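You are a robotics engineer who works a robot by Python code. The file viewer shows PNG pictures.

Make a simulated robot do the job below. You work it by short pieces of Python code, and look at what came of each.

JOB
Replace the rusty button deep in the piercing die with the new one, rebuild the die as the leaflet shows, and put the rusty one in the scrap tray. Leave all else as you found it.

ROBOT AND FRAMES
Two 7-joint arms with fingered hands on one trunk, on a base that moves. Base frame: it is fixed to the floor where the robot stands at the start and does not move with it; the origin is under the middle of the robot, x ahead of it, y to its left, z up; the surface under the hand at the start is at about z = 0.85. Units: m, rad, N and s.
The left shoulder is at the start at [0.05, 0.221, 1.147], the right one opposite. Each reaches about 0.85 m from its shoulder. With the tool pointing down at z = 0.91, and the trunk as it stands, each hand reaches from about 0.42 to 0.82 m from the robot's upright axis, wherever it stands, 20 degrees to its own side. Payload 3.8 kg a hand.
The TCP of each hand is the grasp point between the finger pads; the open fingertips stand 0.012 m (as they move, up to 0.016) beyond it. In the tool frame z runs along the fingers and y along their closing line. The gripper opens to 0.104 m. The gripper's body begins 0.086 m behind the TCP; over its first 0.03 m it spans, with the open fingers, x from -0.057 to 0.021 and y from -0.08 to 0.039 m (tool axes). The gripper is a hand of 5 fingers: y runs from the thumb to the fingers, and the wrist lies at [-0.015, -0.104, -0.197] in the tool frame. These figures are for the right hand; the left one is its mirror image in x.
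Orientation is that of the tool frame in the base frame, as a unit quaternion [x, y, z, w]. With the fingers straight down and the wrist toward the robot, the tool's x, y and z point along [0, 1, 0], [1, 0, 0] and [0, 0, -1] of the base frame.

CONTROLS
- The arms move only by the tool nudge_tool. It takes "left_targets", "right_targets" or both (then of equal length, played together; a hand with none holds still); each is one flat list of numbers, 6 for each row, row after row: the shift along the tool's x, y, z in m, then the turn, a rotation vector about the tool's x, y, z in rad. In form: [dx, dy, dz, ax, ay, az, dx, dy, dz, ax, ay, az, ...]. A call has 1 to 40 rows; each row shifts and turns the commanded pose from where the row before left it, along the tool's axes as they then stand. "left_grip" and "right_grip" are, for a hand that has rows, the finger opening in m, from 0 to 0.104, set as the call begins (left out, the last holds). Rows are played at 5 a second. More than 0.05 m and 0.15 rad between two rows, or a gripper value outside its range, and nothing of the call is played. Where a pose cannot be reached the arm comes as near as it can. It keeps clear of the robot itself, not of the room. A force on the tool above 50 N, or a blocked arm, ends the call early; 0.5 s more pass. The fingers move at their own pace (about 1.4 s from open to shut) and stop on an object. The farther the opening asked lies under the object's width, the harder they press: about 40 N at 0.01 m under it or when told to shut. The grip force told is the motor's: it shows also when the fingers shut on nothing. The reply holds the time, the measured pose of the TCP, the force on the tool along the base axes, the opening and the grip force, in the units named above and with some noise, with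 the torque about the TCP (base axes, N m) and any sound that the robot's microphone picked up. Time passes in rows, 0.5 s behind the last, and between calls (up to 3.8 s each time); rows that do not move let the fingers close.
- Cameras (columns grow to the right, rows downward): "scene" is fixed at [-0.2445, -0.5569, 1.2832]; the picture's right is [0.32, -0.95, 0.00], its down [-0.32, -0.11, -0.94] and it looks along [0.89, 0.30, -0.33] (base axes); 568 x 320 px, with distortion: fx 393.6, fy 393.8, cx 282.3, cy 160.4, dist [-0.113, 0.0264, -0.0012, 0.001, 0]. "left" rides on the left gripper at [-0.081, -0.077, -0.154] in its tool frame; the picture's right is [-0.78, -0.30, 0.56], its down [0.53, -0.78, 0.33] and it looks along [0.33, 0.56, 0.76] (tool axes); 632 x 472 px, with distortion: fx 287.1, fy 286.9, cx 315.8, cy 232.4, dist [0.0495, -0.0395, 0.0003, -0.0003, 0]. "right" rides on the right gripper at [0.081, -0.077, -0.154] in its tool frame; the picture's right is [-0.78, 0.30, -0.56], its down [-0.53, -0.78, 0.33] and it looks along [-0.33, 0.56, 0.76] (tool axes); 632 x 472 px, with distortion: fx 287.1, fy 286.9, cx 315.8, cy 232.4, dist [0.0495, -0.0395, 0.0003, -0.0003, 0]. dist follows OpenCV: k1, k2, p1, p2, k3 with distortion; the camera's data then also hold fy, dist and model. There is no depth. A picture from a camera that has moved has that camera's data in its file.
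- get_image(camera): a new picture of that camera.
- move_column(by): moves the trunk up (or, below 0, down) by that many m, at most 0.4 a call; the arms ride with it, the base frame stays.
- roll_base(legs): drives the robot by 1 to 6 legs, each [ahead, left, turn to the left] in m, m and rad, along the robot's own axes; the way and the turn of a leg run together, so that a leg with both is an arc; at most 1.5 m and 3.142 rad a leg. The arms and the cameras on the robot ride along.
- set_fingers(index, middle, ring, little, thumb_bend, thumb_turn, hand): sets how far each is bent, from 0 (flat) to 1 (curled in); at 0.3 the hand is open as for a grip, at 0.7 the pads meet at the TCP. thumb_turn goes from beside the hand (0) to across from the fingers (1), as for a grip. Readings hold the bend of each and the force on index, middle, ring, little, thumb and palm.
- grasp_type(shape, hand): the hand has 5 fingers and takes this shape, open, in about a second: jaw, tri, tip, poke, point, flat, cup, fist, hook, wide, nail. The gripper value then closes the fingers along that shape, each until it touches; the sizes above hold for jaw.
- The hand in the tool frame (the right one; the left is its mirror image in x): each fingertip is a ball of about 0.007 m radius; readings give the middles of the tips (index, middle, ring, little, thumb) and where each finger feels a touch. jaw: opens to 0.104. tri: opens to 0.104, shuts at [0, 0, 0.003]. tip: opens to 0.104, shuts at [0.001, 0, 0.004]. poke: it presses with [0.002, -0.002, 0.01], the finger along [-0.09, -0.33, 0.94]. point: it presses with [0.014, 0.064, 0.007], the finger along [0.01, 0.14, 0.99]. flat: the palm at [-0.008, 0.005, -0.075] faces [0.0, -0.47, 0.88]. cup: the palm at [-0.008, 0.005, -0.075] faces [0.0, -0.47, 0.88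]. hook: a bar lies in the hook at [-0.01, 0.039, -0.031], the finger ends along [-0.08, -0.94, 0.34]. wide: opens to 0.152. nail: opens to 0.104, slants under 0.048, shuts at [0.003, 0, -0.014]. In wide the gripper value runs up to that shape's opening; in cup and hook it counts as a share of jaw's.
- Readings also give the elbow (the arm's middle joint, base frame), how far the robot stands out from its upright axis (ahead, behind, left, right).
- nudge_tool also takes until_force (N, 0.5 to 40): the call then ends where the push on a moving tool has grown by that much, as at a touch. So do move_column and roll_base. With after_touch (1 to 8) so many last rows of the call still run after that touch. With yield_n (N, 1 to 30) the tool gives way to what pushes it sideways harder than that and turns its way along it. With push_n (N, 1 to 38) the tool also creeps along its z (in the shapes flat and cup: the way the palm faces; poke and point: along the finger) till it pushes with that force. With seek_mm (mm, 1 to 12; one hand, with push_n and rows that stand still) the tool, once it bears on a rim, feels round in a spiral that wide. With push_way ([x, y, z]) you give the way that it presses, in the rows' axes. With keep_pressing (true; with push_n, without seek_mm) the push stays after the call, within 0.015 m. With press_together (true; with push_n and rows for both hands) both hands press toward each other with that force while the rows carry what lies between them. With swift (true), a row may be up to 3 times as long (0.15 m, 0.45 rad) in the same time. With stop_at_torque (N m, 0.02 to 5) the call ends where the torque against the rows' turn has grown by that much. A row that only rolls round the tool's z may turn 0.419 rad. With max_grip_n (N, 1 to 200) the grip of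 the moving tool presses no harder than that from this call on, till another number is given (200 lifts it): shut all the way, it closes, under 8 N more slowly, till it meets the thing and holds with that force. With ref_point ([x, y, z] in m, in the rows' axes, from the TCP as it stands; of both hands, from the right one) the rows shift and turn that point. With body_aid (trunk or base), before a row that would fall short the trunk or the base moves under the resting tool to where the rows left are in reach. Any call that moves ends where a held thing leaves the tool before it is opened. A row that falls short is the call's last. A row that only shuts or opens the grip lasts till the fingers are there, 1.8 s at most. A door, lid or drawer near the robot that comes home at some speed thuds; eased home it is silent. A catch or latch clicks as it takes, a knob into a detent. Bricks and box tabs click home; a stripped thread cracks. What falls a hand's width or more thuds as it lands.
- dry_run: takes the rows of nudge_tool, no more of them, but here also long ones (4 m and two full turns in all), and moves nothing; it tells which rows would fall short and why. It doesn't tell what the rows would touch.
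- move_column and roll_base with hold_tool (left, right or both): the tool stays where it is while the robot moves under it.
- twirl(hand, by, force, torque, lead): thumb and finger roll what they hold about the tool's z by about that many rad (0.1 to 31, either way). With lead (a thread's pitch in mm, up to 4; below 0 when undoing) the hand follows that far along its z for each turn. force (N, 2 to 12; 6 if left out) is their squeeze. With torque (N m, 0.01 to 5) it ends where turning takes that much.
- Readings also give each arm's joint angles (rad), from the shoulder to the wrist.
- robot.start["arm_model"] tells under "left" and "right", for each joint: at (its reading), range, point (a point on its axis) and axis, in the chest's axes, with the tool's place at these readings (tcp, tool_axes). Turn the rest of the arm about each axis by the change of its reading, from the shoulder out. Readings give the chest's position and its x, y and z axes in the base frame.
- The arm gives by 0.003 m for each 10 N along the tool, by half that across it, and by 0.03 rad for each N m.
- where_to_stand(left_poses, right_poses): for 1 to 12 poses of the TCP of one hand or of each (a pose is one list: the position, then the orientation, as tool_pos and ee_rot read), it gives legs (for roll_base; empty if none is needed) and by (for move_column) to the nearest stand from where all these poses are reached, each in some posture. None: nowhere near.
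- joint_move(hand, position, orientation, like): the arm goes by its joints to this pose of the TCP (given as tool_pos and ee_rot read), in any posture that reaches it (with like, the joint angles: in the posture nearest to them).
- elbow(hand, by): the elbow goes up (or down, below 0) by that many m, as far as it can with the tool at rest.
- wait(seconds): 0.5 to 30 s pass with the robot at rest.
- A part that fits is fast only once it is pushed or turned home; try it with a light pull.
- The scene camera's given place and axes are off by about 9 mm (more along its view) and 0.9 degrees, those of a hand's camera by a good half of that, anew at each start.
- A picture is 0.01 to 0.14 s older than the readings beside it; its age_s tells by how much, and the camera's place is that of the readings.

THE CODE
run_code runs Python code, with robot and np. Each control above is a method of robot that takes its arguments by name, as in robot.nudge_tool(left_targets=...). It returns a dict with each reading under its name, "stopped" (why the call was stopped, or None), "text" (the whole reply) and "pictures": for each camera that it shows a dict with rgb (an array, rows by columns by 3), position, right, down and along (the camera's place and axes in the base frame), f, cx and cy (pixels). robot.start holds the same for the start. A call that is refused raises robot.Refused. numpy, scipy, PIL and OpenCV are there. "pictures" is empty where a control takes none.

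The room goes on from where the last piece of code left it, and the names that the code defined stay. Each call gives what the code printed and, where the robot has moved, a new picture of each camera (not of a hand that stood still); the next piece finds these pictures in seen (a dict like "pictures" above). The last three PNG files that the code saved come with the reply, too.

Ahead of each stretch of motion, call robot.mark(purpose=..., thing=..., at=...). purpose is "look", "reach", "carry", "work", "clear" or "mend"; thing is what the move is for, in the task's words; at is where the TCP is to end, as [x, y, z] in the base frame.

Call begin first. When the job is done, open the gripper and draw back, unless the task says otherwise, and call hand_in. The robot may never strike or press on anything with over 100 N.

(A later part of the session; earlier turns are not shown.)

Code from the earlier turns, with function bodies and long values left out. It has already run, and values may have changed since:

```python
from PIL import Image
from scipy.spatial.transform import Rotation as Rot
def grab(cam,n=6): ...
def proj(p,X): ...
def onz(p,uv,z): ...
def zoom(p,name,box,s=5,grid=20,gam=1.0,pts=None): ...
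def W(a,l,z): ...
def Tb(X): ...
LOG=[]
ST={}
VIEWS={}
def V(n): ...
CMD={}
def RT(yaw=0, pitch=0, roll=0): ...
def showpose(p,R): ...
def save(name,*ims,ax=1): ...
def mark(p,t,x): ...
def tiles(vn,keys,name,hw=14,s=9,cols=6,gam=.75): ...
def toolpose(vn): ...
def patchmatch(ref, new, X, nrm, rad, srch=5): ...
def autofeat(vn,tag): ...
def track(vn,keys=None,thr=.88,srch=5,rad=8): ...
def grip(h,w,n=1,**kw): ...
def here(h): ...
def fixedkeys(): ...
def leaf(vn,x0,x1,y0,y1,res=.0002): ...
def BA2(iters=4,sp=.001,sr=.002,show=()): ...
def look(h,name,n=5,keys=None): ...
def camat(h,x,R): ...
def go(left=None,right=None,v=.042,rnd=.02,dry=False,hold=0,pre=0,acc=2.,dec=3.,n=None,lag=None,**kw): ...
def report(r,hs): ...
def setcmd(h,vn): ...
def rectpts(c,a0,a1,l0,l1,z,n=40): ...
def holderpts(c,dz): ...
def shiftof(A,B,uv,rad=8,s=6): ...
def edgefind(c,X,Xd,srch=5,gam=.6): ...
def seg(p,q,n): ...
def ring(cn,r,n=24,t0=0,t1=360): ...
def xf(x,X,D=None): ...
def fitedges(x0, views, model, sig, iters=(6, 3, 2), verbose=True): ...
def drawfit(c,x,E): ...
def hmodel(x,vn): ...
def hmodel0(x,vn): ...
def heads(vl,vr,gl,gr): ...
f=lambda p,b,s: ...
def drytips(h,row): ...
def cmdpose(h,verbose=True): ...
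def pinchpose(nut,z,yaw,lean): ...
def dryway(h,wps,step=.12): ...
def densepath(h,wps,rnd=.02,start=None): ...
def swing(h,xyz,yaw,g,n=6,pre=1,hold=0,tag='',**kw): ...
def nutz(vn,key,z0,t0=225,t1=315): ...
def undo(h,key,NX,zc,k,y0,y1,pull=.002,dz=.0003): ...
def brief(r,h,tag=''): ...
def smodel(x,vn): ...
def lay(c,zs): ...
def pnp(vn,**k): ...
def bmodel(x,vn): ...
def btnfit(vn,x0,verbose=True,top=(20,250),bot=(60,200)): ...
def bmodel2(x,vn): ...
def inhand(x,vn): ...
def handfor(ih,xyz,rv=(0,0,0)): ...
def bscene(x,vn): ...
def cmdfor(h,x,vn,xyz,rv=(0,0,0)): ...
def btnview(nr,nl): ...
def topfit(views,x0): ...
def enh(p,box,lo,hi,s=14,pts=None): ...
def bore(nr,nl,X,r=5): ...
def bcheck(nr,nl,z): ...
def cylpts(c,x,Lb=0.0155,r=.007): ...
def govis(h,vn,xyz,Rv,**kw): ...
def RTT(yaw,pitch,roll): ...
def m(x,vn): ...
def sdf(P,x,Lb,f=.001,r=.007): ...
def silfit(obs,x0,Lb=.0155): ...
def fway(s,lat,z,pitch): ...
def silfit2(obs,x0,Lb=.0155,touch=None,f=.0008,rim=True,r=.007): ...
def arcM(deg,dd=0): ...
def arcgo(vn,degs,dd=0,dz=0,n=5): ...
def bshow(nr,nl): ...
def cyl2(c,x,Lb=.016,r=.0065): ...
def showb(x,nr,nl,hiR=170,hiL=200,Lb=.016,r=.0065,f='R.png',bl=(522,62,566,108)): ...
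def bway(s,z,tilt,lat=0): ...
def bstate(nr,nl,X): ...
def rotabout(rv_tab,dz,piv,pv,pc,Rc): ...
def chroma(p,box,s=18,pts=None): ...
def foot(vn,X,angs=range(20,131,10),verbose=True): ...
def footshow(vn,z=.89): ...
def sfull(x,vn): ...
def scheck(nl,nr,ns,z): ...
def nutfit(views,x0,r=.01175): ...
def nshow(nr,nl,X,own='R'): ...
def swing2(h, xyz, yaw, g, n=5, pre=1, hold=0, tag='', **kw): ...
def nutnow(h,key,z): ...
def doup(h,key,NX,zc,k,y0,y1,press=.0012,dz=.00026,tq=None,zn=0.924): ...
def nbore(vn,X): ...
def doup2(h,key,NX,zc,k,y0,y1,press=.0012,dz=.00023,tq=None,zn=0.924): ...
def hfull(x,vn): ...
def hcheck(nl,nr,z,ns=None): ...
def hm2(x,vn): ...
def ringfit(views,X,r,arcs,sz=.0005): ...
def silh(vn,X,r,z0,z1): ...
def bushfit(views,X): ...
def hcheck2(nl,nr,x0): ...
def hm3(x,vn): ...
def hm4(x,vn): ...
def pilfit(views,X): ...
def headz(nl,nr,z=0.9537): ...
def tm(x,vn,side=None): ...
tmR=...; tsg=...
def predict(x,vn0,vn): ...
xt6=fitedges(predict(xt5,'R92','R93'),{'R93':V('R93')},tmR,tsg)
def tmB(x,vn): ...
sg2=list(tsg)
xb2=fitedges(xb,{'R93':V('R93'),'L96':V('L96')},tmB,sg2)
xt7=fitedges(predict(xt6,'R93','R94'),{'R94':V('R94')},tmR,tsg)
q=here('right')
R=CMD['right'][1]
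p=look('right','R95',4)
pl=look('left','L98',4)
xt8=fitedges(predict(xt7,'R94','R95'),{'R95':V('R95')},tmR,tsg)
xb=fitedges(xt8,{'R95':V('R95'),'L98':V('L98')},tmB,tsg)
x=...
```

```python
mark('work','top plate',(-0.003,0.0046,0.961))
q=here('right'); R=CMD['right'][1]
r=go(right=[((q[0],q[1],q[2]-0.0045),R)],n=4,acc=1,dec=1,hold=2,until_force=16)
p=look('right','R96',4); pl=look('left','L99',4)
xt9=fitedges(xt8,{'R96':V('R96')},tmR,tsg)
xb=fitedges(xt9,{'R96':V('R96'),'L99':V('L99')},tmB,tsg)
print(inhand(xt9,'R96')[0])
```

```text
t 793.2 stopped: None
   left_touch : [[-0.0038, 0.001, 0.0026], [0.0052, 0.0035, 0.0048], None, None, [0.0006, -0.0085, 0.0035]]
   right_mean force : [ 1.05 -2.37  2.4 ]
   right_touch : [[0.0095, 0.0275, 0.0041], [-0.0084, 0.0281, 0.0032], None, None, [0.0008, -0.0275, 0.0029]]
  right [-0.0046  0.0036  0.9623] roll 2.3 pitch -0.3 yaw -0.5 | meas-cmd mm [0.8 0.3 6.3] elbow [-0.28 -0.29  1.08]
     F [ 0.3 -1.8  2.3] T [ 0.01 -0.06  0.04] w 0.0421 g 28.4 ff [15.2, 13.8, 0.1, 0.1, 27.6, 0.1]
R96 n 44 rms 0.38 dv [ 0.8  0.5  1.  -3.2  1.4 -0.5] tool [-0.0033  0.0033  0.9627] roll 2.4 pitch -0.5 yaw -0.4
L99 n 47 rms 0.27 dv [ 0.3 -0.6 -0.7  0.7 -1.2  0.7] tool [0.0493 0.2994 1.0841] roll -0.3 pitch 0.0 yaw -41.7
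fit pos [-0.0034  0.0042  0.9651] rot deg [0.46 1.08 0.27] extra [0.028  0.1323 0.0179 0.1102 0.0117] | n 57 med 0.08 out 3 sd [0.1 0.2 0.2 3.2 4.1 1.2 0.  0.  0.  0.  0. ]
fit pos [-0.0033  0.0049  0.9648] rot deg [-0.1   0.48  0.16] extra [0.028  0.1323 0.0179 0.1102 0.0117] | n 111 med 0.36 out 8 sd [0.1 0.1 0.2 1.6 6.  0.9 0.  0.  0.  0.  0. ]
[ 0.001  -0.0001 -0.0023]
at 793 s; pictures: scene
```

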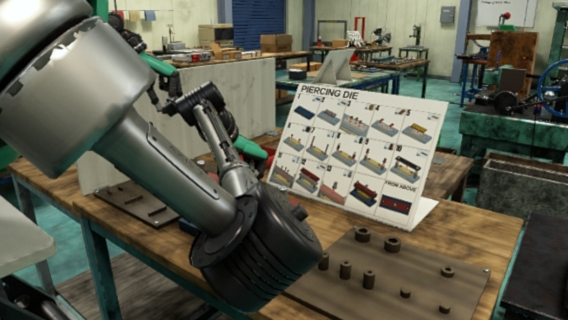

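```python
cen=W(0.355,0.283,0.87)
out=[]
for vn in VIEWS:
    try:
        c=V(vn); u=proj(c,np.array([cen]))[0]
        d=np.linalg.norm(c['position']-cen)
        if 30<u[0]<c['rgb'].shape[1]-30 and 30<u[1]<c['rgb'].shape[0]-30 and (cen-c['position'])@c['along']>0.5*d: out.append((vn,np.round(u),round(d,2),np.round(Tb(c['position']),2)))
    except Exception as e: pass
for o in out: print(o)
```

```text
.28,  1.23]))
('Ln3', array([258., 218.]), np.float64(0.59), array([-0.11,  0.28,  1.23]))
('Ln5', array([258., 219.]), np.float64(0.59), array([-0.11,  0.27,  1.23]))
('Ln6', array([258., 218.]), np.float64(0.59), array([-0.11,  0.27,  1.23]))
('Ln7', array([258., 218.]), np.float64(0.59), array([-0.11,  0.27,  1.23]))
('Ln8', array([258., 219.]), np.float64(0.59), array([-0.11,  0.27,  1.23]))
('Ln9', array([258., 218.]), np.float64(0.59), array([-0.11,  0.28,  1.23]))
('Ln10', array([258., 219.]), np.float64(0.59), array([-0.11,  0.28,  1.23]))
('R21', array([389.,  85.]), np.float64(0.56), array([-0.11,  0.08,  1.09]))
('L22', array([ 81., 397.]), np.float64(0.63), array([-0.11, -0.08,  1.09]))
('L23', array([180., 122.]), np.float64(0.63), array([-0.04, -0.16,  1.07]))
('L24', array([230.,  64.]), np.float64(0.62), array([-0.01, -0.17,  1.08]))
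('L25', array([235.,  70.]), np.float64(0.43), array([-0.04,  0.19,  1.02]))
('L26', array([156., 191.]), np.float64(0.6), array([-0.08, -0.08,  1.08]))
('S7', array([254., 158.]), np.float64(1.25), array([-0.52, -0.5 ,  1.28]))
('L27', array([138., 183.]), np.float64(0.59), array([-0.08, -0.08,  1.05]))
('L28', array([138., 182.]), np.float64(0.59), array([-0.08, -0.08,  1.05]))
('L29', array([155., 191.]), np.float64(0.6), array([-0.08, -0.08,  1.08]))
('L30', array([228.,  44.]), np.float64(0.52), array([-0.13,  0.19,  1.03]))
('L31', array([144., 186.]), np.float64(0.6), array([-0.08, -0.08,  1.06]))
('L32', array([129., 179.]), np.float64(0.59), array([-0.08, -0.08,  1.04]))
('L33', array([128., 178.]), np.float64(0.59), array([-0.08, -0.08,  1.04]))
('L34', array([132., 180.]), np.float64(0.59), array([-0.08, -0.08,  1.04]))
('L35', array([143., 186.]), np.float64(0.6), array([-0.08, -0.08,  1.06]))
('L36', array([161., 193.]), np.float64(0.61), array([-0.08, -0.08,  1.09]))
('L37', array([258., 202.]), np.float64(0.58), array([-0.11,  0.26,  1.22]))
('R34', array([281.,  33.]), np.float64(0.38), array([0.06, 0.13, 1.06]))
('L38', array([258., 202.]), np.float64(0.58), array([-0.11,  0.26,  1.22]))
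('L39', array([258., 202.]), np.float64(0.58), array([-0.11,  0.26,  1.22]))
('L40', array([156., 193.]), np.float64(0.6), array([-0.08, -0.08,  1.09]))
('S11', array([254., 158.]), np.float64(1.25), array([-0.52, -0.5 ,  1.28]))
('S10', array([254., 158.]), np.float64(1.25), array([-0.52, -0.5 ,  1.28]))
('S8', array([254., 158.]), np.float64(1.25), array([-0.52, -0.5 ,  1.28]))
('L41', array([156., 193.]), np.float64(0.6), array([-0.08, -0.08,  1.09]))
('S12', array([254., 158.]), np.float64(1.25), array([-0.52, -0.5 ,  1.28]))
('L42', array([149., 189.]), np.float64(0.6), array([-0.08, -0.07,  1.09]))
('S13', array([254., 158.]), np.float64(1.25), array([-0.52, -0.5 ,  1.28]))
('L43', array([136., 183.]), np.float64(0.59), array([-0.08, -0.07,  1.06]))
('S14', array([254., 158.]), np.float64(1.25), array([-0.52, -0.5 ,  1.28]))
('L44', array([124., 176.]), np.float64(0.59), array([-0.08, -0.07,  1.04]))
('S15', array([254., 158.]), np.float64(1.25), array([-0.52, -0.5 ,  1.28]))
('L45', array([152., 191.]), np.float64(0.6), array([-0.08, -0.08,  1.08]))
('L46', array([246., 192.]), np.float64(0.58), array([-0.12,  0.23,  1.19]))
('L47', array([246., 192.]), np.float64(0.58), array([-0.12,  0.23,  1.19]))
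('S16', array([254., 158.]), np.float64(1.25), array([-0.52, -0.5 ,  1.28]))
('L48', array([246., 192.]), np.float64(0.58), array([-0.12,  0.23,  1.19]))
('L49', array([246., 192.]), np.float64(0.58), array([-0.12,  0.23,  1.19]))
('L50', array([246., 192.]), np.float64(0.58), array([-0.12,  0.23,  1.19]))
('L51', array([246., 192.]), np.float64(0.58), array([-0.12,  0.23,  1.19]))
('L52', array([246., 192.]), np.float64(0.58), array([-0.12,  0.23,  1.19]))
('L53', array([246., 192.]), np.float64(0.58), array([-0.12,  0.23,  1.19]))
('L54', array([246., 192.]), np.float64(0.58), array([-0.12,  0.23,  1.19]))
('L55', array([246., 192.]), np.float64(0.58), array([-0.12,  0.23,  1.19]))
('L56', array([246., 192.]), np.float64(0.58), array([-0.12,  0.23,  1.19]))
('L57', array([246., 192.]), np.float64(0.58), array([-0.12,  0.23,  1.19]))
('L58', array([246., 192.]), np.float64(0.58), array([-0.12,  0.23,  1.19]))
('L59', array([246., 192.]), np.float64(0.58), array([-0.12,  0.23,  1.19]))
('L60', array([246., 192.]), np.float64(0.58), array([-0.12,  0.23,  1.19]))
('L61', array([246., 192.]), np.float64(0.58), array([-0.12,  0.23,  1.19]))
('L62', array([246., 192.]), np.float64(0.58), array([-0.12,  0.23,  1.19]))
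('L63', array([246., 192.]), np.float64(0.58), array([-0.12,  0.23,  1.19]))
('L64', array([246., 192.]), np.float64(0.58), array([-0.12,  0.23,  1.19]))
('L65', array([246., 192.]), np.float64(0.58), array([-0.12,  0.23,  1.19]))
('L66', array([246., 193.]), np.float64(0.58), array([-0.12,  0.23,  1.19]))
('L67', array([246., 193.]), np.float64(0.58), array([-0.12,  0.23,  1.19]))
('L68', array([246., 192.]), np.float64(0.58), array([-0.12,  0.23,  1.19]))
('L69', array([246., 192.]), np.float64(0.58), array([-0.12,  0.23,  1.19]))
('L70', array([246., 192.]), np.float64(0.58), array([-0.12,  0.23,  1.19]))
('L71', array([246., 192.]), np.float64(0.58), array([-0.12,  0.23,  1.19]))
('L72', array([241.,  59.]), np.float64(0.52), array([-0.13,  0.19,  1.05]))
('L73', array([226.,  45.]), np.float64(0.52), array([-0.13,  0.19,  1.03]))
('L74', array([154., 192.]), np.float64(0.6), array([-0.08, -0.08,  1.08]))
('S17', array([254., 158.]), np.float64(1.25), array([-0.52, -0.5 ,  1.28]))
('L75', array([156., 193.]), np.float64(0.6), array([-0.08, -0.08,  1.07]))
('S18', array([254., 158.]), np.float64(1.25), array([-0.52, -0.5 ,  1.28]))
('L76', array([144., 189.]), np.float64(0.6), array([-0.08, -0.09,  1.05]))
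('S19', array([254., 158.]), np.float64(1.25), array([-0.52, -0.5 ,  1.28]))
('L77', array([254., 209.]), np.float64(0.57), array([-0.1 ,  0.25,  1.21]))
('R75', array([385.,  89.]), np.float64(0.56), array([-0.12,  0.08,  1.1 ]))
('L78', array([254., 209.]), np.float64(0.57), array([-0.1 ,  0.25,  1.21]))
('R76', array([387.,  86.]), np.float64(0.56), array([-0.12,  0.08,  1.09]))
('L79', array([254., 209.]), np.float64(0.57), array([-0.1 ,  0.25,  1.21]))
('L80', array([254., 209.]), np.float64(0.57), array([-0.1 ,  0.25,  1.21]))
('last_left', array([254., 209.]), np.float64(0.57), array([-0.1 ,  0.25,  1.21]))
('L81', array([246.,  81.]), np.float64(0.44), array([-0.04,  0.19,  1.04]))
('L82', array([237.,  69.]), np.float64(0.44), array([-0.04,  0.19,  1.03]))
('L83', array([233.,  68.]), np.float64(0.62), array([-0.01, -0.17,  1.09]))
('L84', array([234.,  67.]), np.float64(0.62), array([-0.01, -0.17,  1.08]))
('L85', array([231.,  64.]), np.float64(0.62), array([-0.01, -0.17,  1.08]))
('L86', array([294., 100.]), np.float64(0.37), array([0.04, 0.23, 1.06]))
('L87', array([273.,  79.]), np.float64(0.36), array([0.04, 0.23, 1.03]))
('L88', array([273.,  78.]), np.float64(0.36), array([0.04, 0.23, 1.03]))
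('L89', array([197., 211.]), np.float64(0.64), array([-0.08, -0.08,  1.17]))
('L90', array([171., 199.]), np.float64(0.62), array([-0.08, -0.08,  1.13]))
('L91', array([159., 194.]), np.float64(0.61), array([-0.08, -0.07,  1.11]))
('S20', array([254., 158.]), np.float64(1.25), array([-0.52, -0.5 ,  1.28]))
('L92', array([152., 190.]), np.float64(0.6), array([-0.08, -0.07,  1.1 ]))
('S21', array([254., 158.]), np.float64(1.25), array([-0.52, -0.5 ,  1.28]))
('L93', array([181., 202.]), np.float64(0.62), array([-0.08, -0.08,  1.13]))
('L94', array([172., 231.]), np.float64(0.43), array([0.08, 0.  , 1.06]))
('L95', array([260., 244.]), np.float64(0.55), array([-0.06,  0.29,  1.23]))
('L96', array([260., 244.]), np.float64(0.55), array([-0.06,  0.29,  1.23]))
('L97', array([260., 244.]), np.float64(0.55), array([-0.06,  0.29,  1.23]))
('L98', array([260., 244.]), np.float64(0.55), array([-0.06,  0.29,  1.23]))
('L99', array([260., 244.]), np.float64(0.55), array([-0.06,  0.29,  1.23]))
at 793 s; pictures: none, as the robot has not moved
```

```python
def rect(a0,a1,l0,l1,z,n=14):
    t=np.linspace(0,1,n)
    P=[(a0+(a1-a0)*s,l0,z) for s in t]+[(a0+(a1-a0)*s,l1,z) for s in t]+[(a0,l0+(l1-l0)*s,z) for s in t]+[(a1,l0+(l1-l0)*s,z) for s in t]
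    return np.array([W(*p) for p in P])
RR=rect(0.285,0.43,0.215,0.35,0.885)
ims=[]
for vn,hw in (('L86',(110,70)),('R75',(80,50)),('L94',(110,70)),('L89',(80,50))):
    c=V(vn); u=proj(c,np.array([cen]))[0].astype(int)
    box=(max(0,u[0]-hw[0]),max(0,u[1]-hw[1]),u[0]+hw[0],u[1]+hw[1])
    zoom(c,'t.png',box,3.5 if hw[0]==110 else 4.8,pts=proj(c,RR),gam=.8); im=np.array(Image.open('t.png')); 
    o=np.zeros((490,770,3),np.uint8); o[:im.shape[0],:im.shape[1]]=im[:490,:770]; ims.append(o); print(vn,box)
Image.fromarray(np.vstack([np.hstack(ims[:2]),np.hstack(ims[2:])])).save('tray.png')
```

```text
L86 (np.int64(183), np.int64(29), np.int64(403), np.int64(169))
R75 (np.int64(305), np.int64(38), np.int64(465), np.int64(138))
L94 (np.int64(61), np.int64(161), np.int64(281), np.int64(301))
L89 (np.int64(117), np.int64(160), np.int64(277), np.int64(260))
at 793 s; pictures: t.png, tray.png
```

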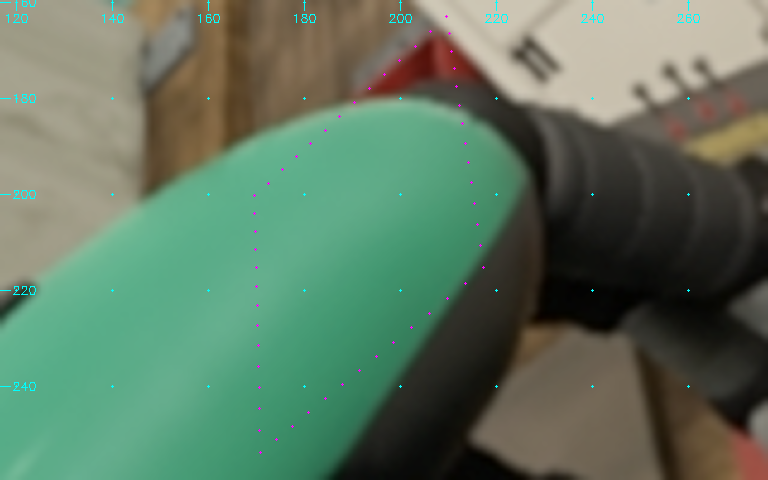

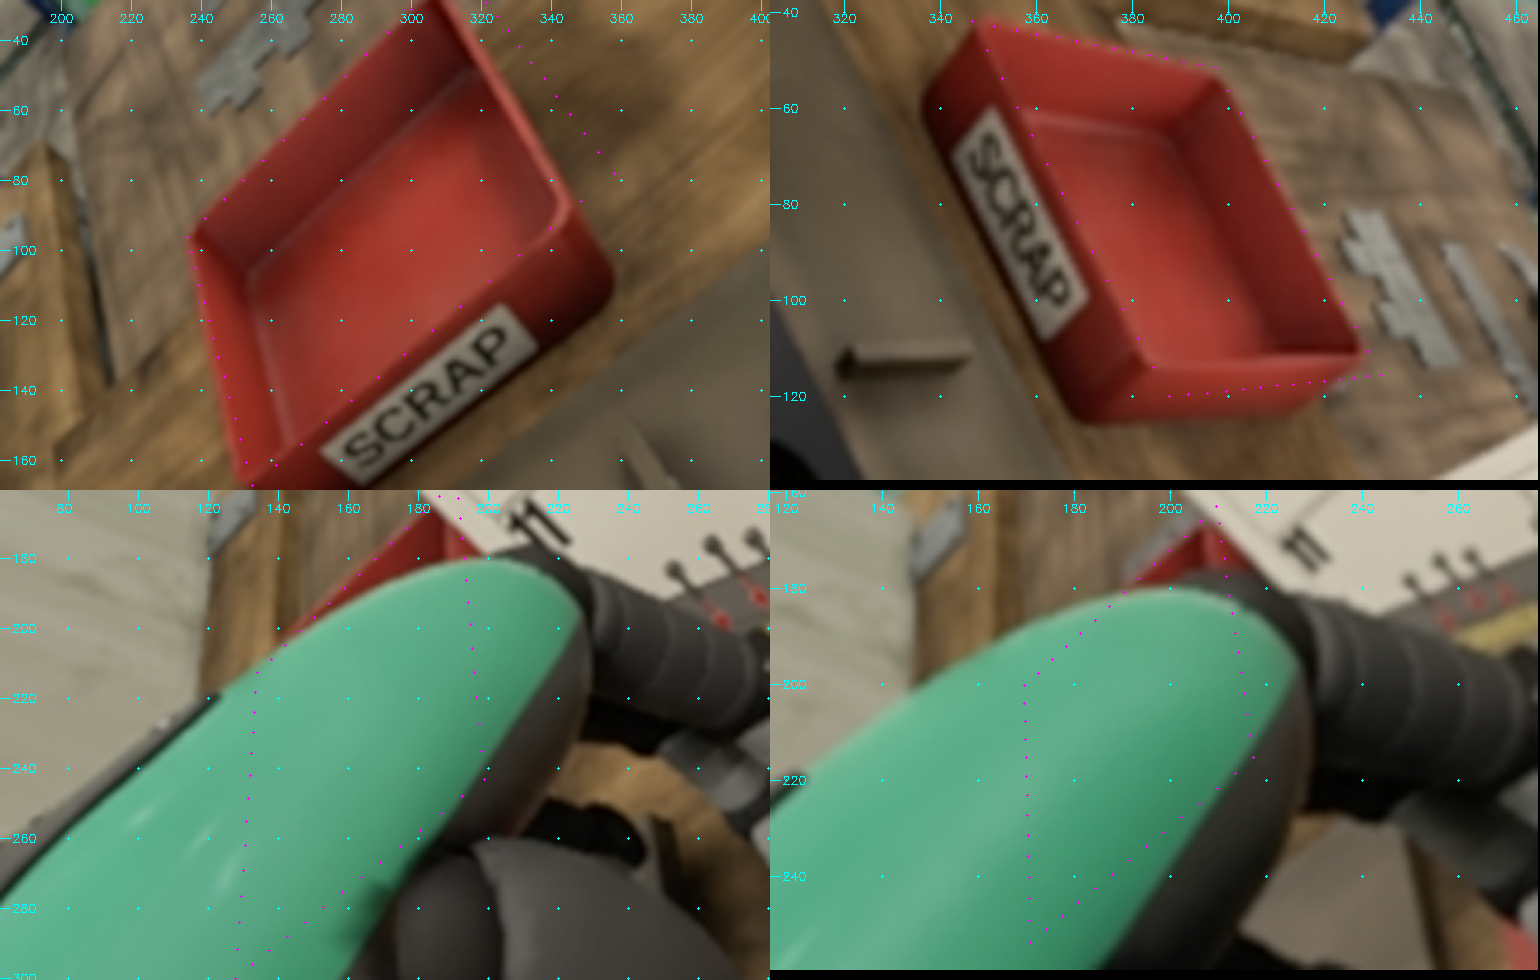

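```python
def T2(pairs):
    from scipy.optimize import least_squares as ls
    s=ls(lambda X:np.concatenate([proj(V(vn),X[None])[0]-np.array(u) for vn,u in pairs]),cen)
    return np.round(Tb(s.x),4),np.round(s.fun,1)
print('near right',T2([('L86',(344,90)),('R75',(383,112.5)),('R92',(115,69))]))
print('far left',T2([('L86',(238,97)),('R75',(397.5,53.5))]))
print('far right',T2([('L86',(305,27)),('R75',(427,111)),('R92',(192,20))]))
print('near left',T2([('L86',(253,171)),('R75',(348,42))]))
print('floor far left',T2([('L86',(254,107)),('R75',(388,66))]))
print(ST['left_elbow'],ST['trunk travel left (down, up)'],ST['chest position'])
for a in (0.31,0.325,0.34):
  for yaw,pitch in ((0,0),(0,15),(0,25),(-15,20)):
    print(a,yaw,pitch,end=': ')
    go(left=[((a-0.03,0.29,0.96),RT(yaw,pitch)),((a,0.29,0.868),RT(yaw,pitch))],dry=True,v=0.08)
```

```text
near right (array([0.2901, 0.2307, 0.8813]), array([ 0.1,  0. , -0. , -0. ,  0. , -0.1]))
far left (array([0.4351, 0.3501, 0.8807]), array([-0.2, -0.4, -0.6,  0.1]))
far right (array([0.4322, 0.2273, 0.8815]), array([ 1.5,  0.6,  0.6, -0. ,  0.1, -1.2]))
near left (array([0.2908, 0.3561, 0.8805]), array([-0.1, -1.9, -2.6, -0.4]))
floor far left (array([0.4291, 0.3435, 0.8581]), array([-0.1, -0.2, -0.4,  0. ]))
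[0.2661, 0.355, 1.2848] [-0.378, 0.079] [-0.0433, -0.0561, 1.307]
0.31 0 0: {'left': 7} left hand would fall short: row 5, 6, 7 (row 5: the arm is stretched; short by 0.055 m and 0.052 rad; the last pose is in reach with the trunk moved by -0.25 m; with body_aid the robot looks for a place from which the rows are in reach)
left fingertips at the last pose, as now bent (base frame): [[0.792, -0.065, 0.865], [0.802, -0.049, 0.865], [0.794, -0.03, 0.932], [0.797, -0.018, 0.938], [0.779, -0.051, 0.866]]
0.31 0 15: {'left': 7} left hand would fall short: row 5, 6, 7 (row 5: the arm is stretched; short by 0.007 m and 0.0 rad; the last pose is in reach with the trunk moved by -0.2 m; with body_aid the robot looks for a place from which the rows are in reach)
left fingertips at the last pose, as now bent (base frame): [[0.793, -0.066, 0.866], [0.802, -0.05, 0.867], [0.779, -0.025, 0.928], [0.78, -0.013, 0.934], [0.78, -0.051, 0.862]]
0.31 0 25: {'left': 8} left hand would fall short: row 7, 8 (row 7: the arm is stretched; short by 0.032 m and 0.0 rad; the last pose is in reach with the trunk moved by -0.15 m; with body_aid the robot looks for a place from which the rows are in reach)
left fingertips at the last pose, as now bent (base frame): [[0.793, -0.066, 0.867], [0.802, -0.05, 0.868], [0.769, -0.022, 0.924], [0.769, -0.009, 0.929], [0.781, -0.051, 0.86]]
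0.31 -15 20: {'left': 7} left hand would fall short: row 5, 6, 7 (row 5: the arm is stretched; short by 0.016 m and 0.017 rad; the last pose is in reach with the trunk moved by -0.2 m; with body_aid the robot looks for a place from which the rows are in reach)
left fingertips at the last pose, as now bent (base frame): [[0.791, -0.066, 0.866], [0.803, -0.053, 0.868], [0.783, -0.02, 0.926], [0.787, -0.008, 0.931], [0.782, -0.048, 0.861]]
0.325 0 0: {'left': 8} left hand would fall short: row 5, 6, 7, 8 (row 5: the arm is stretched; short by 0.029 m and 0.07 rad; the last pose is in reach with the trunk moved by -0.3 m; with body_aid the robot looks for a place from which the rows are in reach)
left fingertips at the last pose, as now bent (base frame): [[0.807, -0.07, 0.865], [0.816, -0.054, 0.865], [0.809, -0.035, 0.932], [0.811, -0.023, 0.938], [0.794, -0.055, 0.866]]
0.325 0 15: {'left': 8} left hand would fall short: row 6, 7, 8 (row 6: the arm is stretched; short by 0.036 m and 0.0 rad; the last pose is in reach with the trunk moved by -0.2 m; with body_aid the robot looks for a place from which the rows are in reach)
left fingertips at the last pose, as now bent (base frame): [[0.807, -0.07, 0.866], [0.817, -0.054, 0.867], [0.793, -0.03, 0.928], [0.794, -0.018, 0.934], [0.795, -0.056, 0.862]]
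0.325 0 25: {'left': 8} left hand would fall short: row 6, 7, 8 (row 6: the arm is stretched; short by 0.017 m and 0.0 rad; the last pose is in reach with the trunk moved by -0.15 m; with body_aid the robot looks for a place from which the rows are in reach)
left fingertips at the last pose, as now bent (base frame): [[0.807, -0.07, 0.867], [0.816, -0.054, 0.869], [0.783, -0.027, 0.924], [0.784, -0.014, 0.929], [0.795, -0.056, 0.861]]
0.325 -15 20: {'left': 8} left hand would fall short: row 6, 7, 8 (row 6: the arm is stretched; short by 0.046 m and 0.0 rad; the last pose is in reach with the trunk moved by -0.2 m; with body_aid the robot looks for a place from which the rows are in reach)
left fingertips at the last pose, as now bent (base frame): [[0.805, -0.07, 0.866], [0.818, -0.057, 0.868], [0.797, -0.025, 0.926], [0.801, -0.013, 0.931], [0.797, -0.053, 0.861]]
0.34 0 0: {'left': 8} left hand would fall short: row 5, 6, 7, 8 (row 5: the arm is stretched; short by 0.042 m and 0.105 rad; the last pose is in reach with the trunk moved by -0.25 m; with body_aid the robot looks for a place from which the rows are in reach)
left fingertips at the last pose, as now bent (base frame): [[0.821, -0.074, 0.865], [0.83, -0.059, 0.865], [0.823, -0.039, 0.932], [0.826, -0.028, 0.938], [0.808, -0.06, 0.866]]
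0.34 0 15: {'left': 8} left hand would fall short: row 6, 7, 8 (row 6: the arm is stretched; short by 0.056 m and 0.035 rad; the last pose is in reach with the trunk moved by -0.25 m; with body_aid the robot looks for a place from which the rows are in reach)
left fingertips at the last pose, as now bent (base frame): [[0.822, -0.075, 0.866], [0.831, -0.059, 0.867], [0.807, -0.034, 0.928], [0.809, -0.022, 0.934], [0.809, -0.06, 0.862]]
0.34 0 25: {'left': 8} left hand would fall short: row 6, 7, 8 (row 6: the arm is stretched; short by 0.035 m and 0.017 rad; the last pose is in reach with the trunk moved by -0.2 m; with body_aid the robot looks for a place from which the rows are in reach)
left fingertips at the last pose, as now bent (base frame): [[0.822, -0.075, 0.867], [0.831, -0.059, 0.868], [0.798, -0.031, 0.924], [0.798, -0.019, 0.929], [0.81, -0.06, 0.86]]
0.34 -15 20: {'left': 8} left hand would fall short: row 5, 6, 7, 8 (row 5: the arm is stretched; short by 0.008 m and 0.017 rad; the last pose is in reach with the trunk moved by -0.25 m; with body_aid the robot looks for a place from which the rows are in reach)
left fingertips at the last pose, as now bent (base frame): [[0.819, -0.075, 0.866], [0.832, -0.062, 0.868], [0.811, -0.029, 0.926], [0.815, -0.018, 0.931], [0.811, -0.058, 0.861]]
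at 793 s; pictures: scene
```

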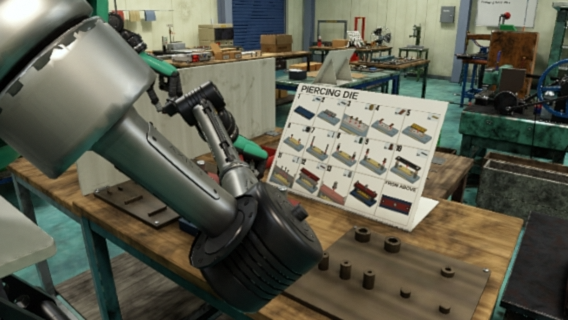

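```python
print(ST['robot x, y, heading'],ST['stands out'],Tb(np.array([*ST['robot x, y, heading'][:2],0])), ST['chest axes'])
def P7(x,R): return [float(v) for v in np.r_[W(*x),Rot.from_matrix(R).as_quat()]]
for a,pitch in ((0.325,0),(0.325,15),(0.325,25),(0.335,20),(0.32,35),(0.32,45)):
    r=robot.where_to_stand(left_poses=[P7((a,0.29,0.872),RT(0,pitch))]); print(a,pitch,r['text'])
for pitch in (30,35,40,45):
    print(pitch,end=': ')
    go(left=[((0.29,0.29,0.95),RT(0,pitch)),((0.325,0.29,0.872),RT(0,pitch))],dry=True,v=0.08)
zoom(V('L99'),'l99.png',(0,0,632,472),2)
```

```text
[-0.017, -0.0634, -0.316] [0.568, 0.351, 0.552, 0.392] [-0.4575  0.0336  0.    ] [[0.9513, -0.3078, -0.0181], [0.3079, 0.9514, 0.0002], [0.0172, -0.0057, 0.9998]]
0.325 0 legs: [[0.0, 0.0, -0.524]]
by: -0.3
0.325 15 legs: [[0.0, 0.0, -0.262]]
by: -0.3
0.325 25 legs: []
by: -0.3
0.335 20 legs: [[0.0, 0.0, -0.262]]
by: -0.3
0.32 35 legs: []
by: -0.3
0.32 45 legs: []
by: -0.3
30: {'left': 8} left hand would fall short: row 6, 7, 8 (row 6: the arm is stretched; short by 0.004 m and 0.0 rad; the last pose is in reach with the trunk moved by -0.15 m; with body_aid the robot looks for a place from which the rows are in reach)
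left fingertips at the last pose, as now bent (base frame): [[0.808, -0.07, 0.871], [0.817, -0.054, 0.873], [0.779, -0.025, 0.925], [0.779, -0.013, 0.929], [0.796, -0.056, 0.863]]
35: {'left': 8} left hand would fall short: row 7, 8 (row 7: the arm is stretched; short by 0.037 m and 0.0 rad; the last pose is in reach with the trunk moved by -0.15 m; with body_aid the robot looks for a place from which the rows are in reach)
left fingertips at the last pose, as now bent (base frame): [[0.808, -0.07, 0.872], [0.816, -0.054, 0.874], [0.775, -0.024, 0.921], [0.774, -0.011, 0.926], [0.797, -0.056, 0.863]]
40: {'left': 8} left hand would fall short: row 7, 8 (row 7: the arm is stretched; short by 0.038 m and 0.0 rad; the last pose is in reach with the trunk moved by -0.15 m; with body_aid the robot looks for a place from which the rows are in reach)
left fingertips at the last pose, as now bent (base frame): [[0.808, -0.07, 0.872], [0.816, -0.054, 0.875], [0.771, -0.023, 0.918], [0.77, -0.01, 0.921], [0.798, -0.057, 0.862]]
45: {'left': 8} left hand would fall short: row 7, 8 (row 7: the arm is stretched; short by 0.041 m and 0.0 rad; the last pose is in reach with the trunk moved by -0.15 m; with body_aid the robot looks for a place from which the rows are in reach)
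left fingertips at the last pose, as now bent (base frame): [[0.808, -0.07, 0.873], [0.816, -0.054, 0.875], [0.767, -0.021, 0.914], [0.766, -0.008, 0.917], [0.799, -0.057, 0.861]]
at 793 s; pictures: scene, l99.png
```

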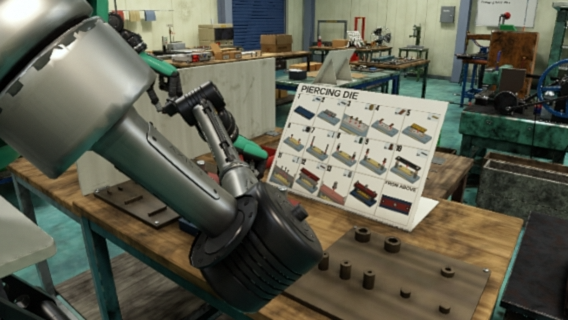

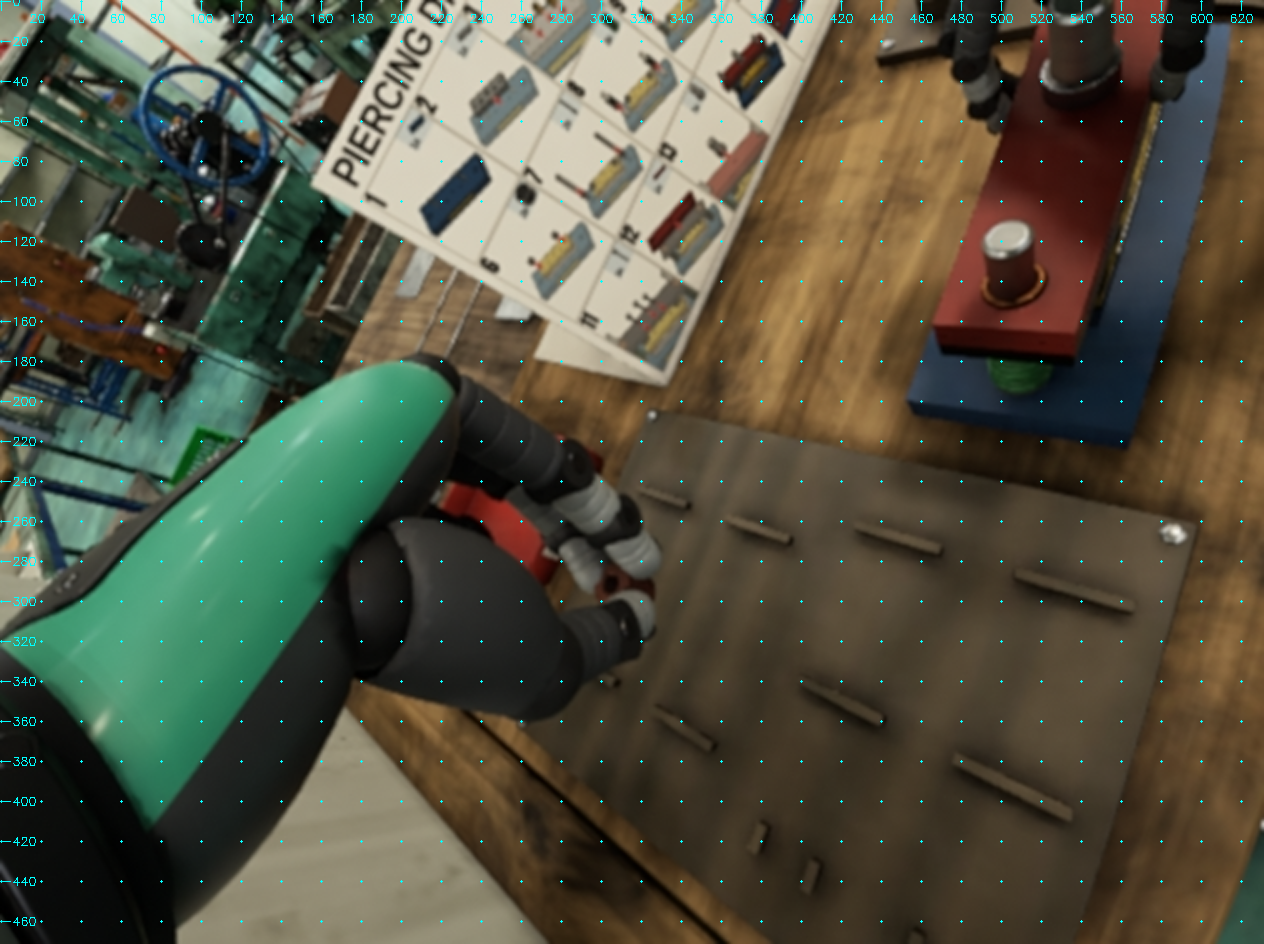

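```python
s=robot.start
for k in s:
    if k not in('pictures','text','arm_model'): print(k,s[k])
print(Tb(np.array(s['chest position'])),Tb(np.array(ST['chest position'])))
print('edge',Tb(onz(V('L99'),np.array([[603.,460.],[630.,380.]]),0.851)[0]) if False else [np.round(Tb(onz(V('L99'),u,0.851)).ravel(),3) for u in ((606.,465.),(630.,392.))])
c=s['pictures']['scene']; zoom(c,'s0.png',(0,0,568,320),2)
```

```text
stopped None
time_s 0.0
left_tool_pos [0.4892, -0.0864, 1.1032]
left_ee_rot [0.707, 0.707, 0.0, 0.0]
left_force [-0.5, 0.2, -0.2]
left_wrist_torque [-0.01, 0.0, 0.02]
left_width 0.1035
left_gripper_force 0.1
left_shape jaw
left_bend [0.3, 0.3, 0.3, 0.3, 0.3, 0.97]
left_finger forces [0.1, 0.0, 0.1, 0.0, 0.1, 0.0]
left_fingertips [[-0.0062, 0.0576, 0.0034], [0.0106, 0.0583, 0.0042], [0.0277, 0.0608, 0.0002], [0.0427, 0.057, -0.0194], [-0.0004, -0.0594, 0.0019]]
left_joint angles [1.564, 0.009, -0.972, 1.621, 0.7, -2.011, 1.148]
left_elbow [0.3414, 0.1954, 1.1175]
right_tool_pos [0.3535, -0.4803, 1.0235]
right_ee_rot [0.707, 0.707, 0.0, 0.0]
right_force [-0.5, 0.6, -0.7]
right_wrist_torque [0.02, -0.02, 0.02]
right_width 0.1037
right_gripper_force 0.1
right_shape jaw
right_bend [0.3, 0.3, 0.3, 0.3, 0.3, 0.97]
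right_finger forces [0.0, 0.1, 0.1, 0.0, 0.0, 0.1]
right_fingertips [[0.0057, 0.0584, 0.0031], [-0.0106, 0.0595, 0.0037], [-0.0277, 0.0592, 0.0], [-0.0431, 0.0567, -0.0192], [0.0005, -0.0585, 0.002]]
right_joint angles [-0.089, 0.88, 0.986, 2.157, 1.208, -1.787, -0.016]
right_elbow [0.0281, -0.4613, 0.9802]
trunk travel left (down, up) [-0.225, 0.231]
robot x, y, heading [-0.0009, 0.003, -0.002]
stands out [0.565, 0.316, 0.301, 0.543]
chest position [0.011, 0.0007, 1.1526]
chest axes [[0.99, 0.0, -0.141], [0.0, 1.0, 0.0001], [0.141, -0.0001, 0.99]]
[-0.4505  0.1032  1.1526] [-0.4847  0.0325  1.307 ]
edge [array([-0.141,  0.345,  0.851]), array([-0.14 ,  0.279,  0.851])]
at 793 s; pictures: s0.png
```

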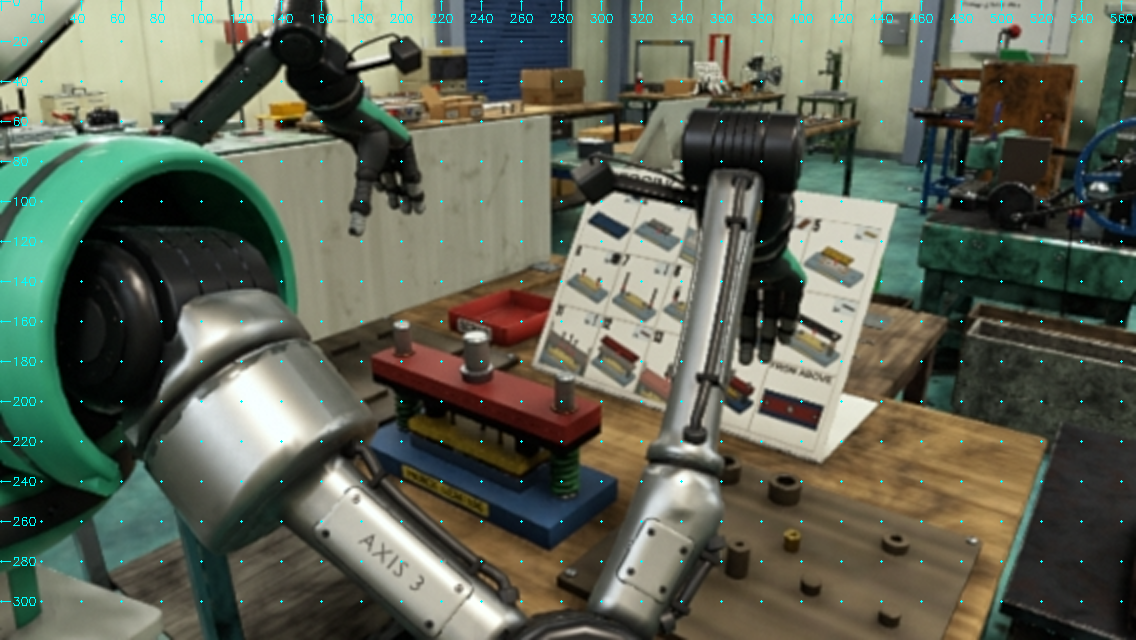

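```python
q=here('right'); R=CMD['right'][1]
path=[((q[0],q[1],1.06),RT(0)),((0.0,-0.25,1.08),RT(12))]
go(right=path,dry=True,rnd=0.03)
mark('clear','top plate',(0.0,-0.25,1.08))
r=go(right=[((q[0],q[1],q[2]+0.004),R)],n=2,acc=1,dec=1,right_grip=0.072)
print(ST['right_finger forces'],ST['right_width'])
if max(ST['right_finger forces'])<1:
    r=go(right=path,rnd=0.03,v=0.04)
pl=look('left','L100',4); p=look('right','R97',4)
s1=grab('scene',4); zoom(s1,'s23.png',(160,140,330,290),6)
zoom(pl,'l100.png',(430,0,632,230),4,gam=.7)
```

```text
{'right': 12} every row is in reach
right fingertips at the last pose, as now bent (base frame): [[0.364, -0.469, 1.077], [0.362, -0.486, 1.077], [0.325, -0.499, 1.147], [0.322, -0.51, 1.152], [0.299, -0.471, 1.078]]
t 794.8 stopped: None
   left_touch : [[-0.004, 0.0006, 0.0037], [0.0053, 0.0055, 0.006], None, None, [-0.0001, -0.0082, 0.0034]]
  right [-0.0039  0.0039  0.9619] roll 2.5 pitch -0.5 yaw -0.3 | meas-cmd mm [1.5 0.6 1.9] elbow [-0.28 -0.29  1.08]
     F [ 0.5 -0.  -0.3] T [0.03 0.01 0.01] w 0.073 g 0.0 ff [0.0, 0.0, 0.1, 0.1, 0.1, 0.0]
[0.0, 0.0, 0.1, 0.1, 0.1, 0.0] 0.073
t 797.7 stopped: None
   left_touch : [[-0.0039, 0.0017, 0.004], [0.0059, 0.0046, 0.0039], None, None, [0.0009, -0.0078, 0.0035]]
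  right [ 0.0017 -0.249   1.0825] roll -0.1 pitch 0.1 yaw 11.7 | meas-cmd mm [1.7 1.  2.5] elbow [-0.37 -0.45  1.19]
     F [ 0.2  0.2 -0.1] T [ 0.02 -0.03  0.03] w 0.0729 g 0.0 ff [0.0, 0.0, 0.1, 0.1, 0.2, 0.0]
L100 n 49 rms 0.34 dv [-0.3 -0.6 -0.9  0.6 -0.4  1.4] tool [0.0494 0.2999 1.0846] roll -0.3 pitch -0.0 yaw -41.8
R97 n 56 rms 0.28 dv [-0.9 -0.9  0.2 -0.6 -0.4 -0.6] tool [ 0.0023 -0.2481  1.0826] roll -0.0 pitch -0.0 yaw 11.6
at 798 s; pictures: scene, right, s23.png, l100.png
```

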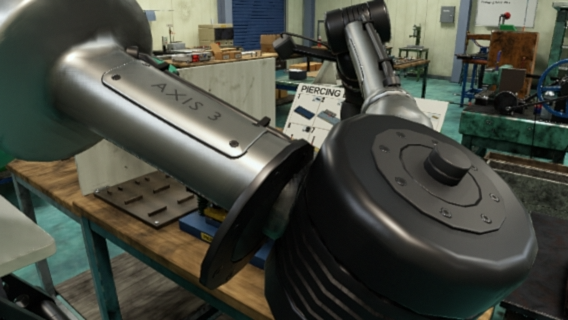

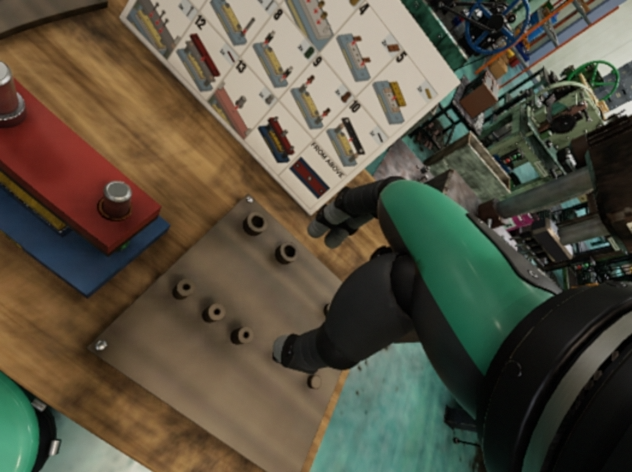

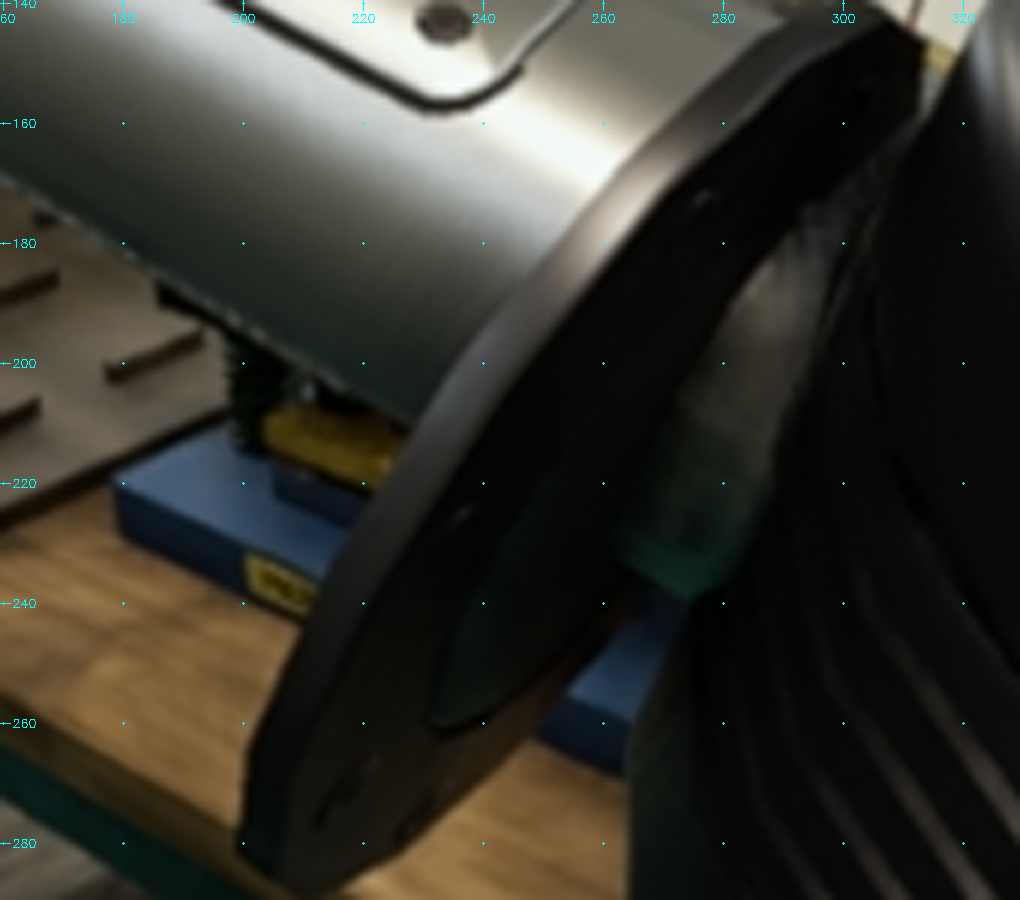

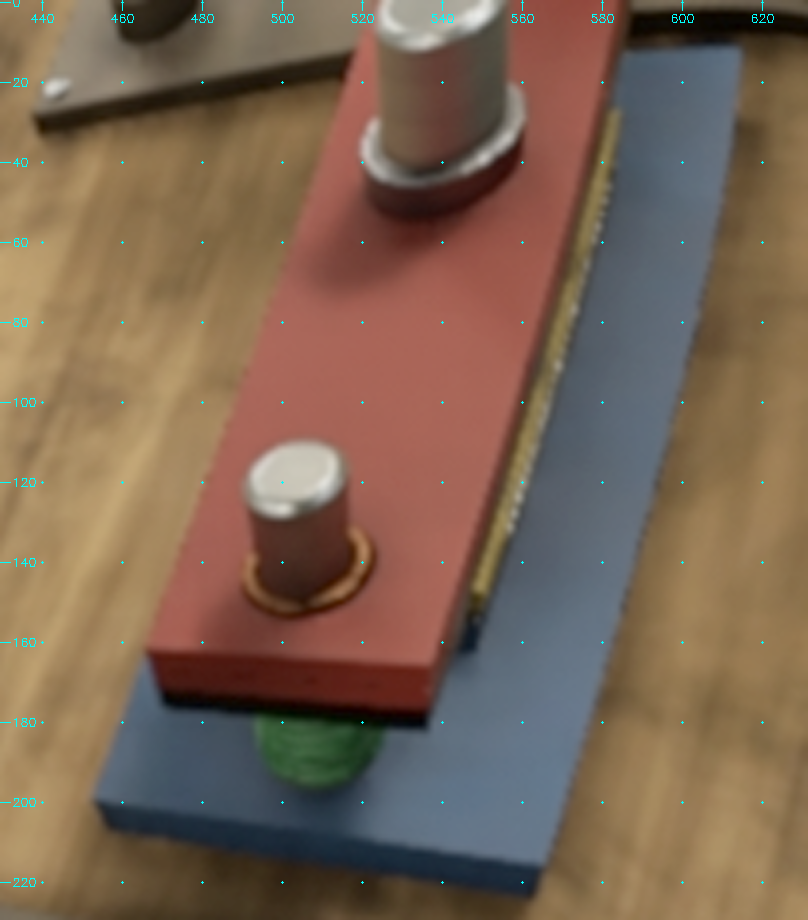

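```python
a=s['pictures']['right']['rgb']; b=s['pictures']['left']['rgb']
Image.fromarray(np.vstack([np.hstack([b,a]),np.hstack([V('L100')['rgb'],V('R97')['rgb']])])).save('cmp.png')
hs=[(round(l['time_s'],1),l['chest position'],l['stands out'],l['robot x, y, heading']) for l in LOG if 'chest position' in l and 'stands out' in l]
last=None
for h in hs:
    if last is None or abs(h[1][2]-last)>0.02: print(h); last=h[1][2]
```

```text
(0.0, [0.011, 0.0007, 1.1526], [0.565, 0.316, 0.301, 0.543], [-0.0009, 0.003, -0.002])
(2.4, [-0.0235, -0.0009, 1.3052], [0.566, 0.316, 0.301, 0.543], [-0.0009, 0.003, -0.002])
at 798 s; pictures: cmp.png
```

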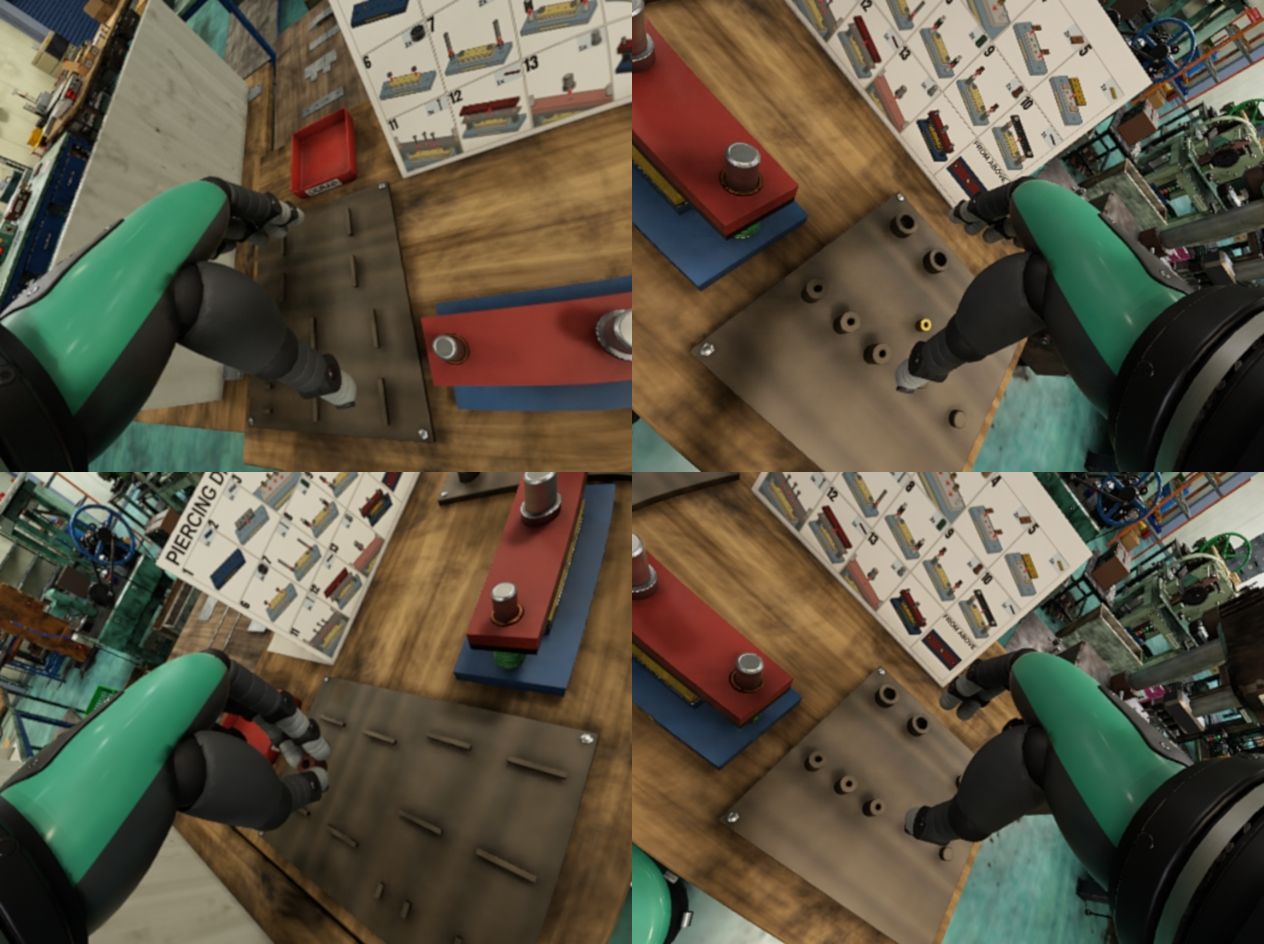

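```python
path=[((0.305,0.295,1.15),RT(0,20))]
r=go(left=path,dry=True)
if 'every row' in r['text']:
    mark('carry','rusty button',(0.342,0.295,0.877))
    r=go(left=path,v=0.035)
    print(ST['left_touch'],ST['left_finger forces'],ST['left_width'])
    pl=look('left','L101',4)
    zoom(pl,'l101.png',(0,0,632,472),2,pts=proj(V('L101'),rect(0.29,0.435,0.229,0.353,0.881)))
    for z in (0.877,):
        go(left=[((0.342,0.295,z),RT(0,20))],dry=True,v=0.08)
```

```text
{'left': 9} every row is in reach
left fingertips at the last pose, as now bent (base frame): [[0.791, -0.058, 1.147], [0.799, -0.043, 1.15], [0.771, -0.017, 1.206], [0.771, -0.005, 1.211], [0.778, -0.046, 1.143]]
t 800.4 stopped: None
   left_touch : [[-0.0032, 0.0018, 0.0031], [0.0062, 0.0049, 0.0022], None, None, [0.0011, -0.007, 0.0027]]
  left [0.3034 0.2961 1.15  ] roll -0.0 pitch 19.8 yaw 0.1 | meas-cmd mm [-1.6  1.1  0. ] elbow [-0.18  0.38  1.29]
     F [ 0.3  0.2 -0.1] T [0.02 0.04 0.  ] w 0.0049 g 4.6 ff [2.5, 2.5, 0.0, 0.0, 3.3, 0.1]
[[-0.0032, 0.0018, 0.0031], [0.0062, 0.0049, 0.0022], None, None, [0.0011, -0.007, 0.0027]] [2.5, 2.5, 0.0, 0.0, 3.3, 0.1] 0.0049
L101 n 1 rms 0.04 dv [-0.1  1.6 -0.  -1.1 -0.1  1.1] tool [0.3037 0.2949 1.1495] roll -0.0 pitch 19.9 yaw 0.1
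{'left': 6} left hand would fall short: row 3, 4, 5, 6 (row 3: the arm is stretched; short by 0.013 m and 0.0 rad; the last pose is in reach with the trunk moved by -0.2 m; with body_aid the robot looks for a place from which the rows are in reach)
left fingertips at the last pose, as now bent (base frame): [[0.826, -0.07, 0.874], [0.834, -0.055, 0.876], [0.806, -0.028, 0.935], [0.807, -0.016, 0.939], [0.814, -0.056, 0.871]]
at 800 s; pictures: scene, left, l101.png
```

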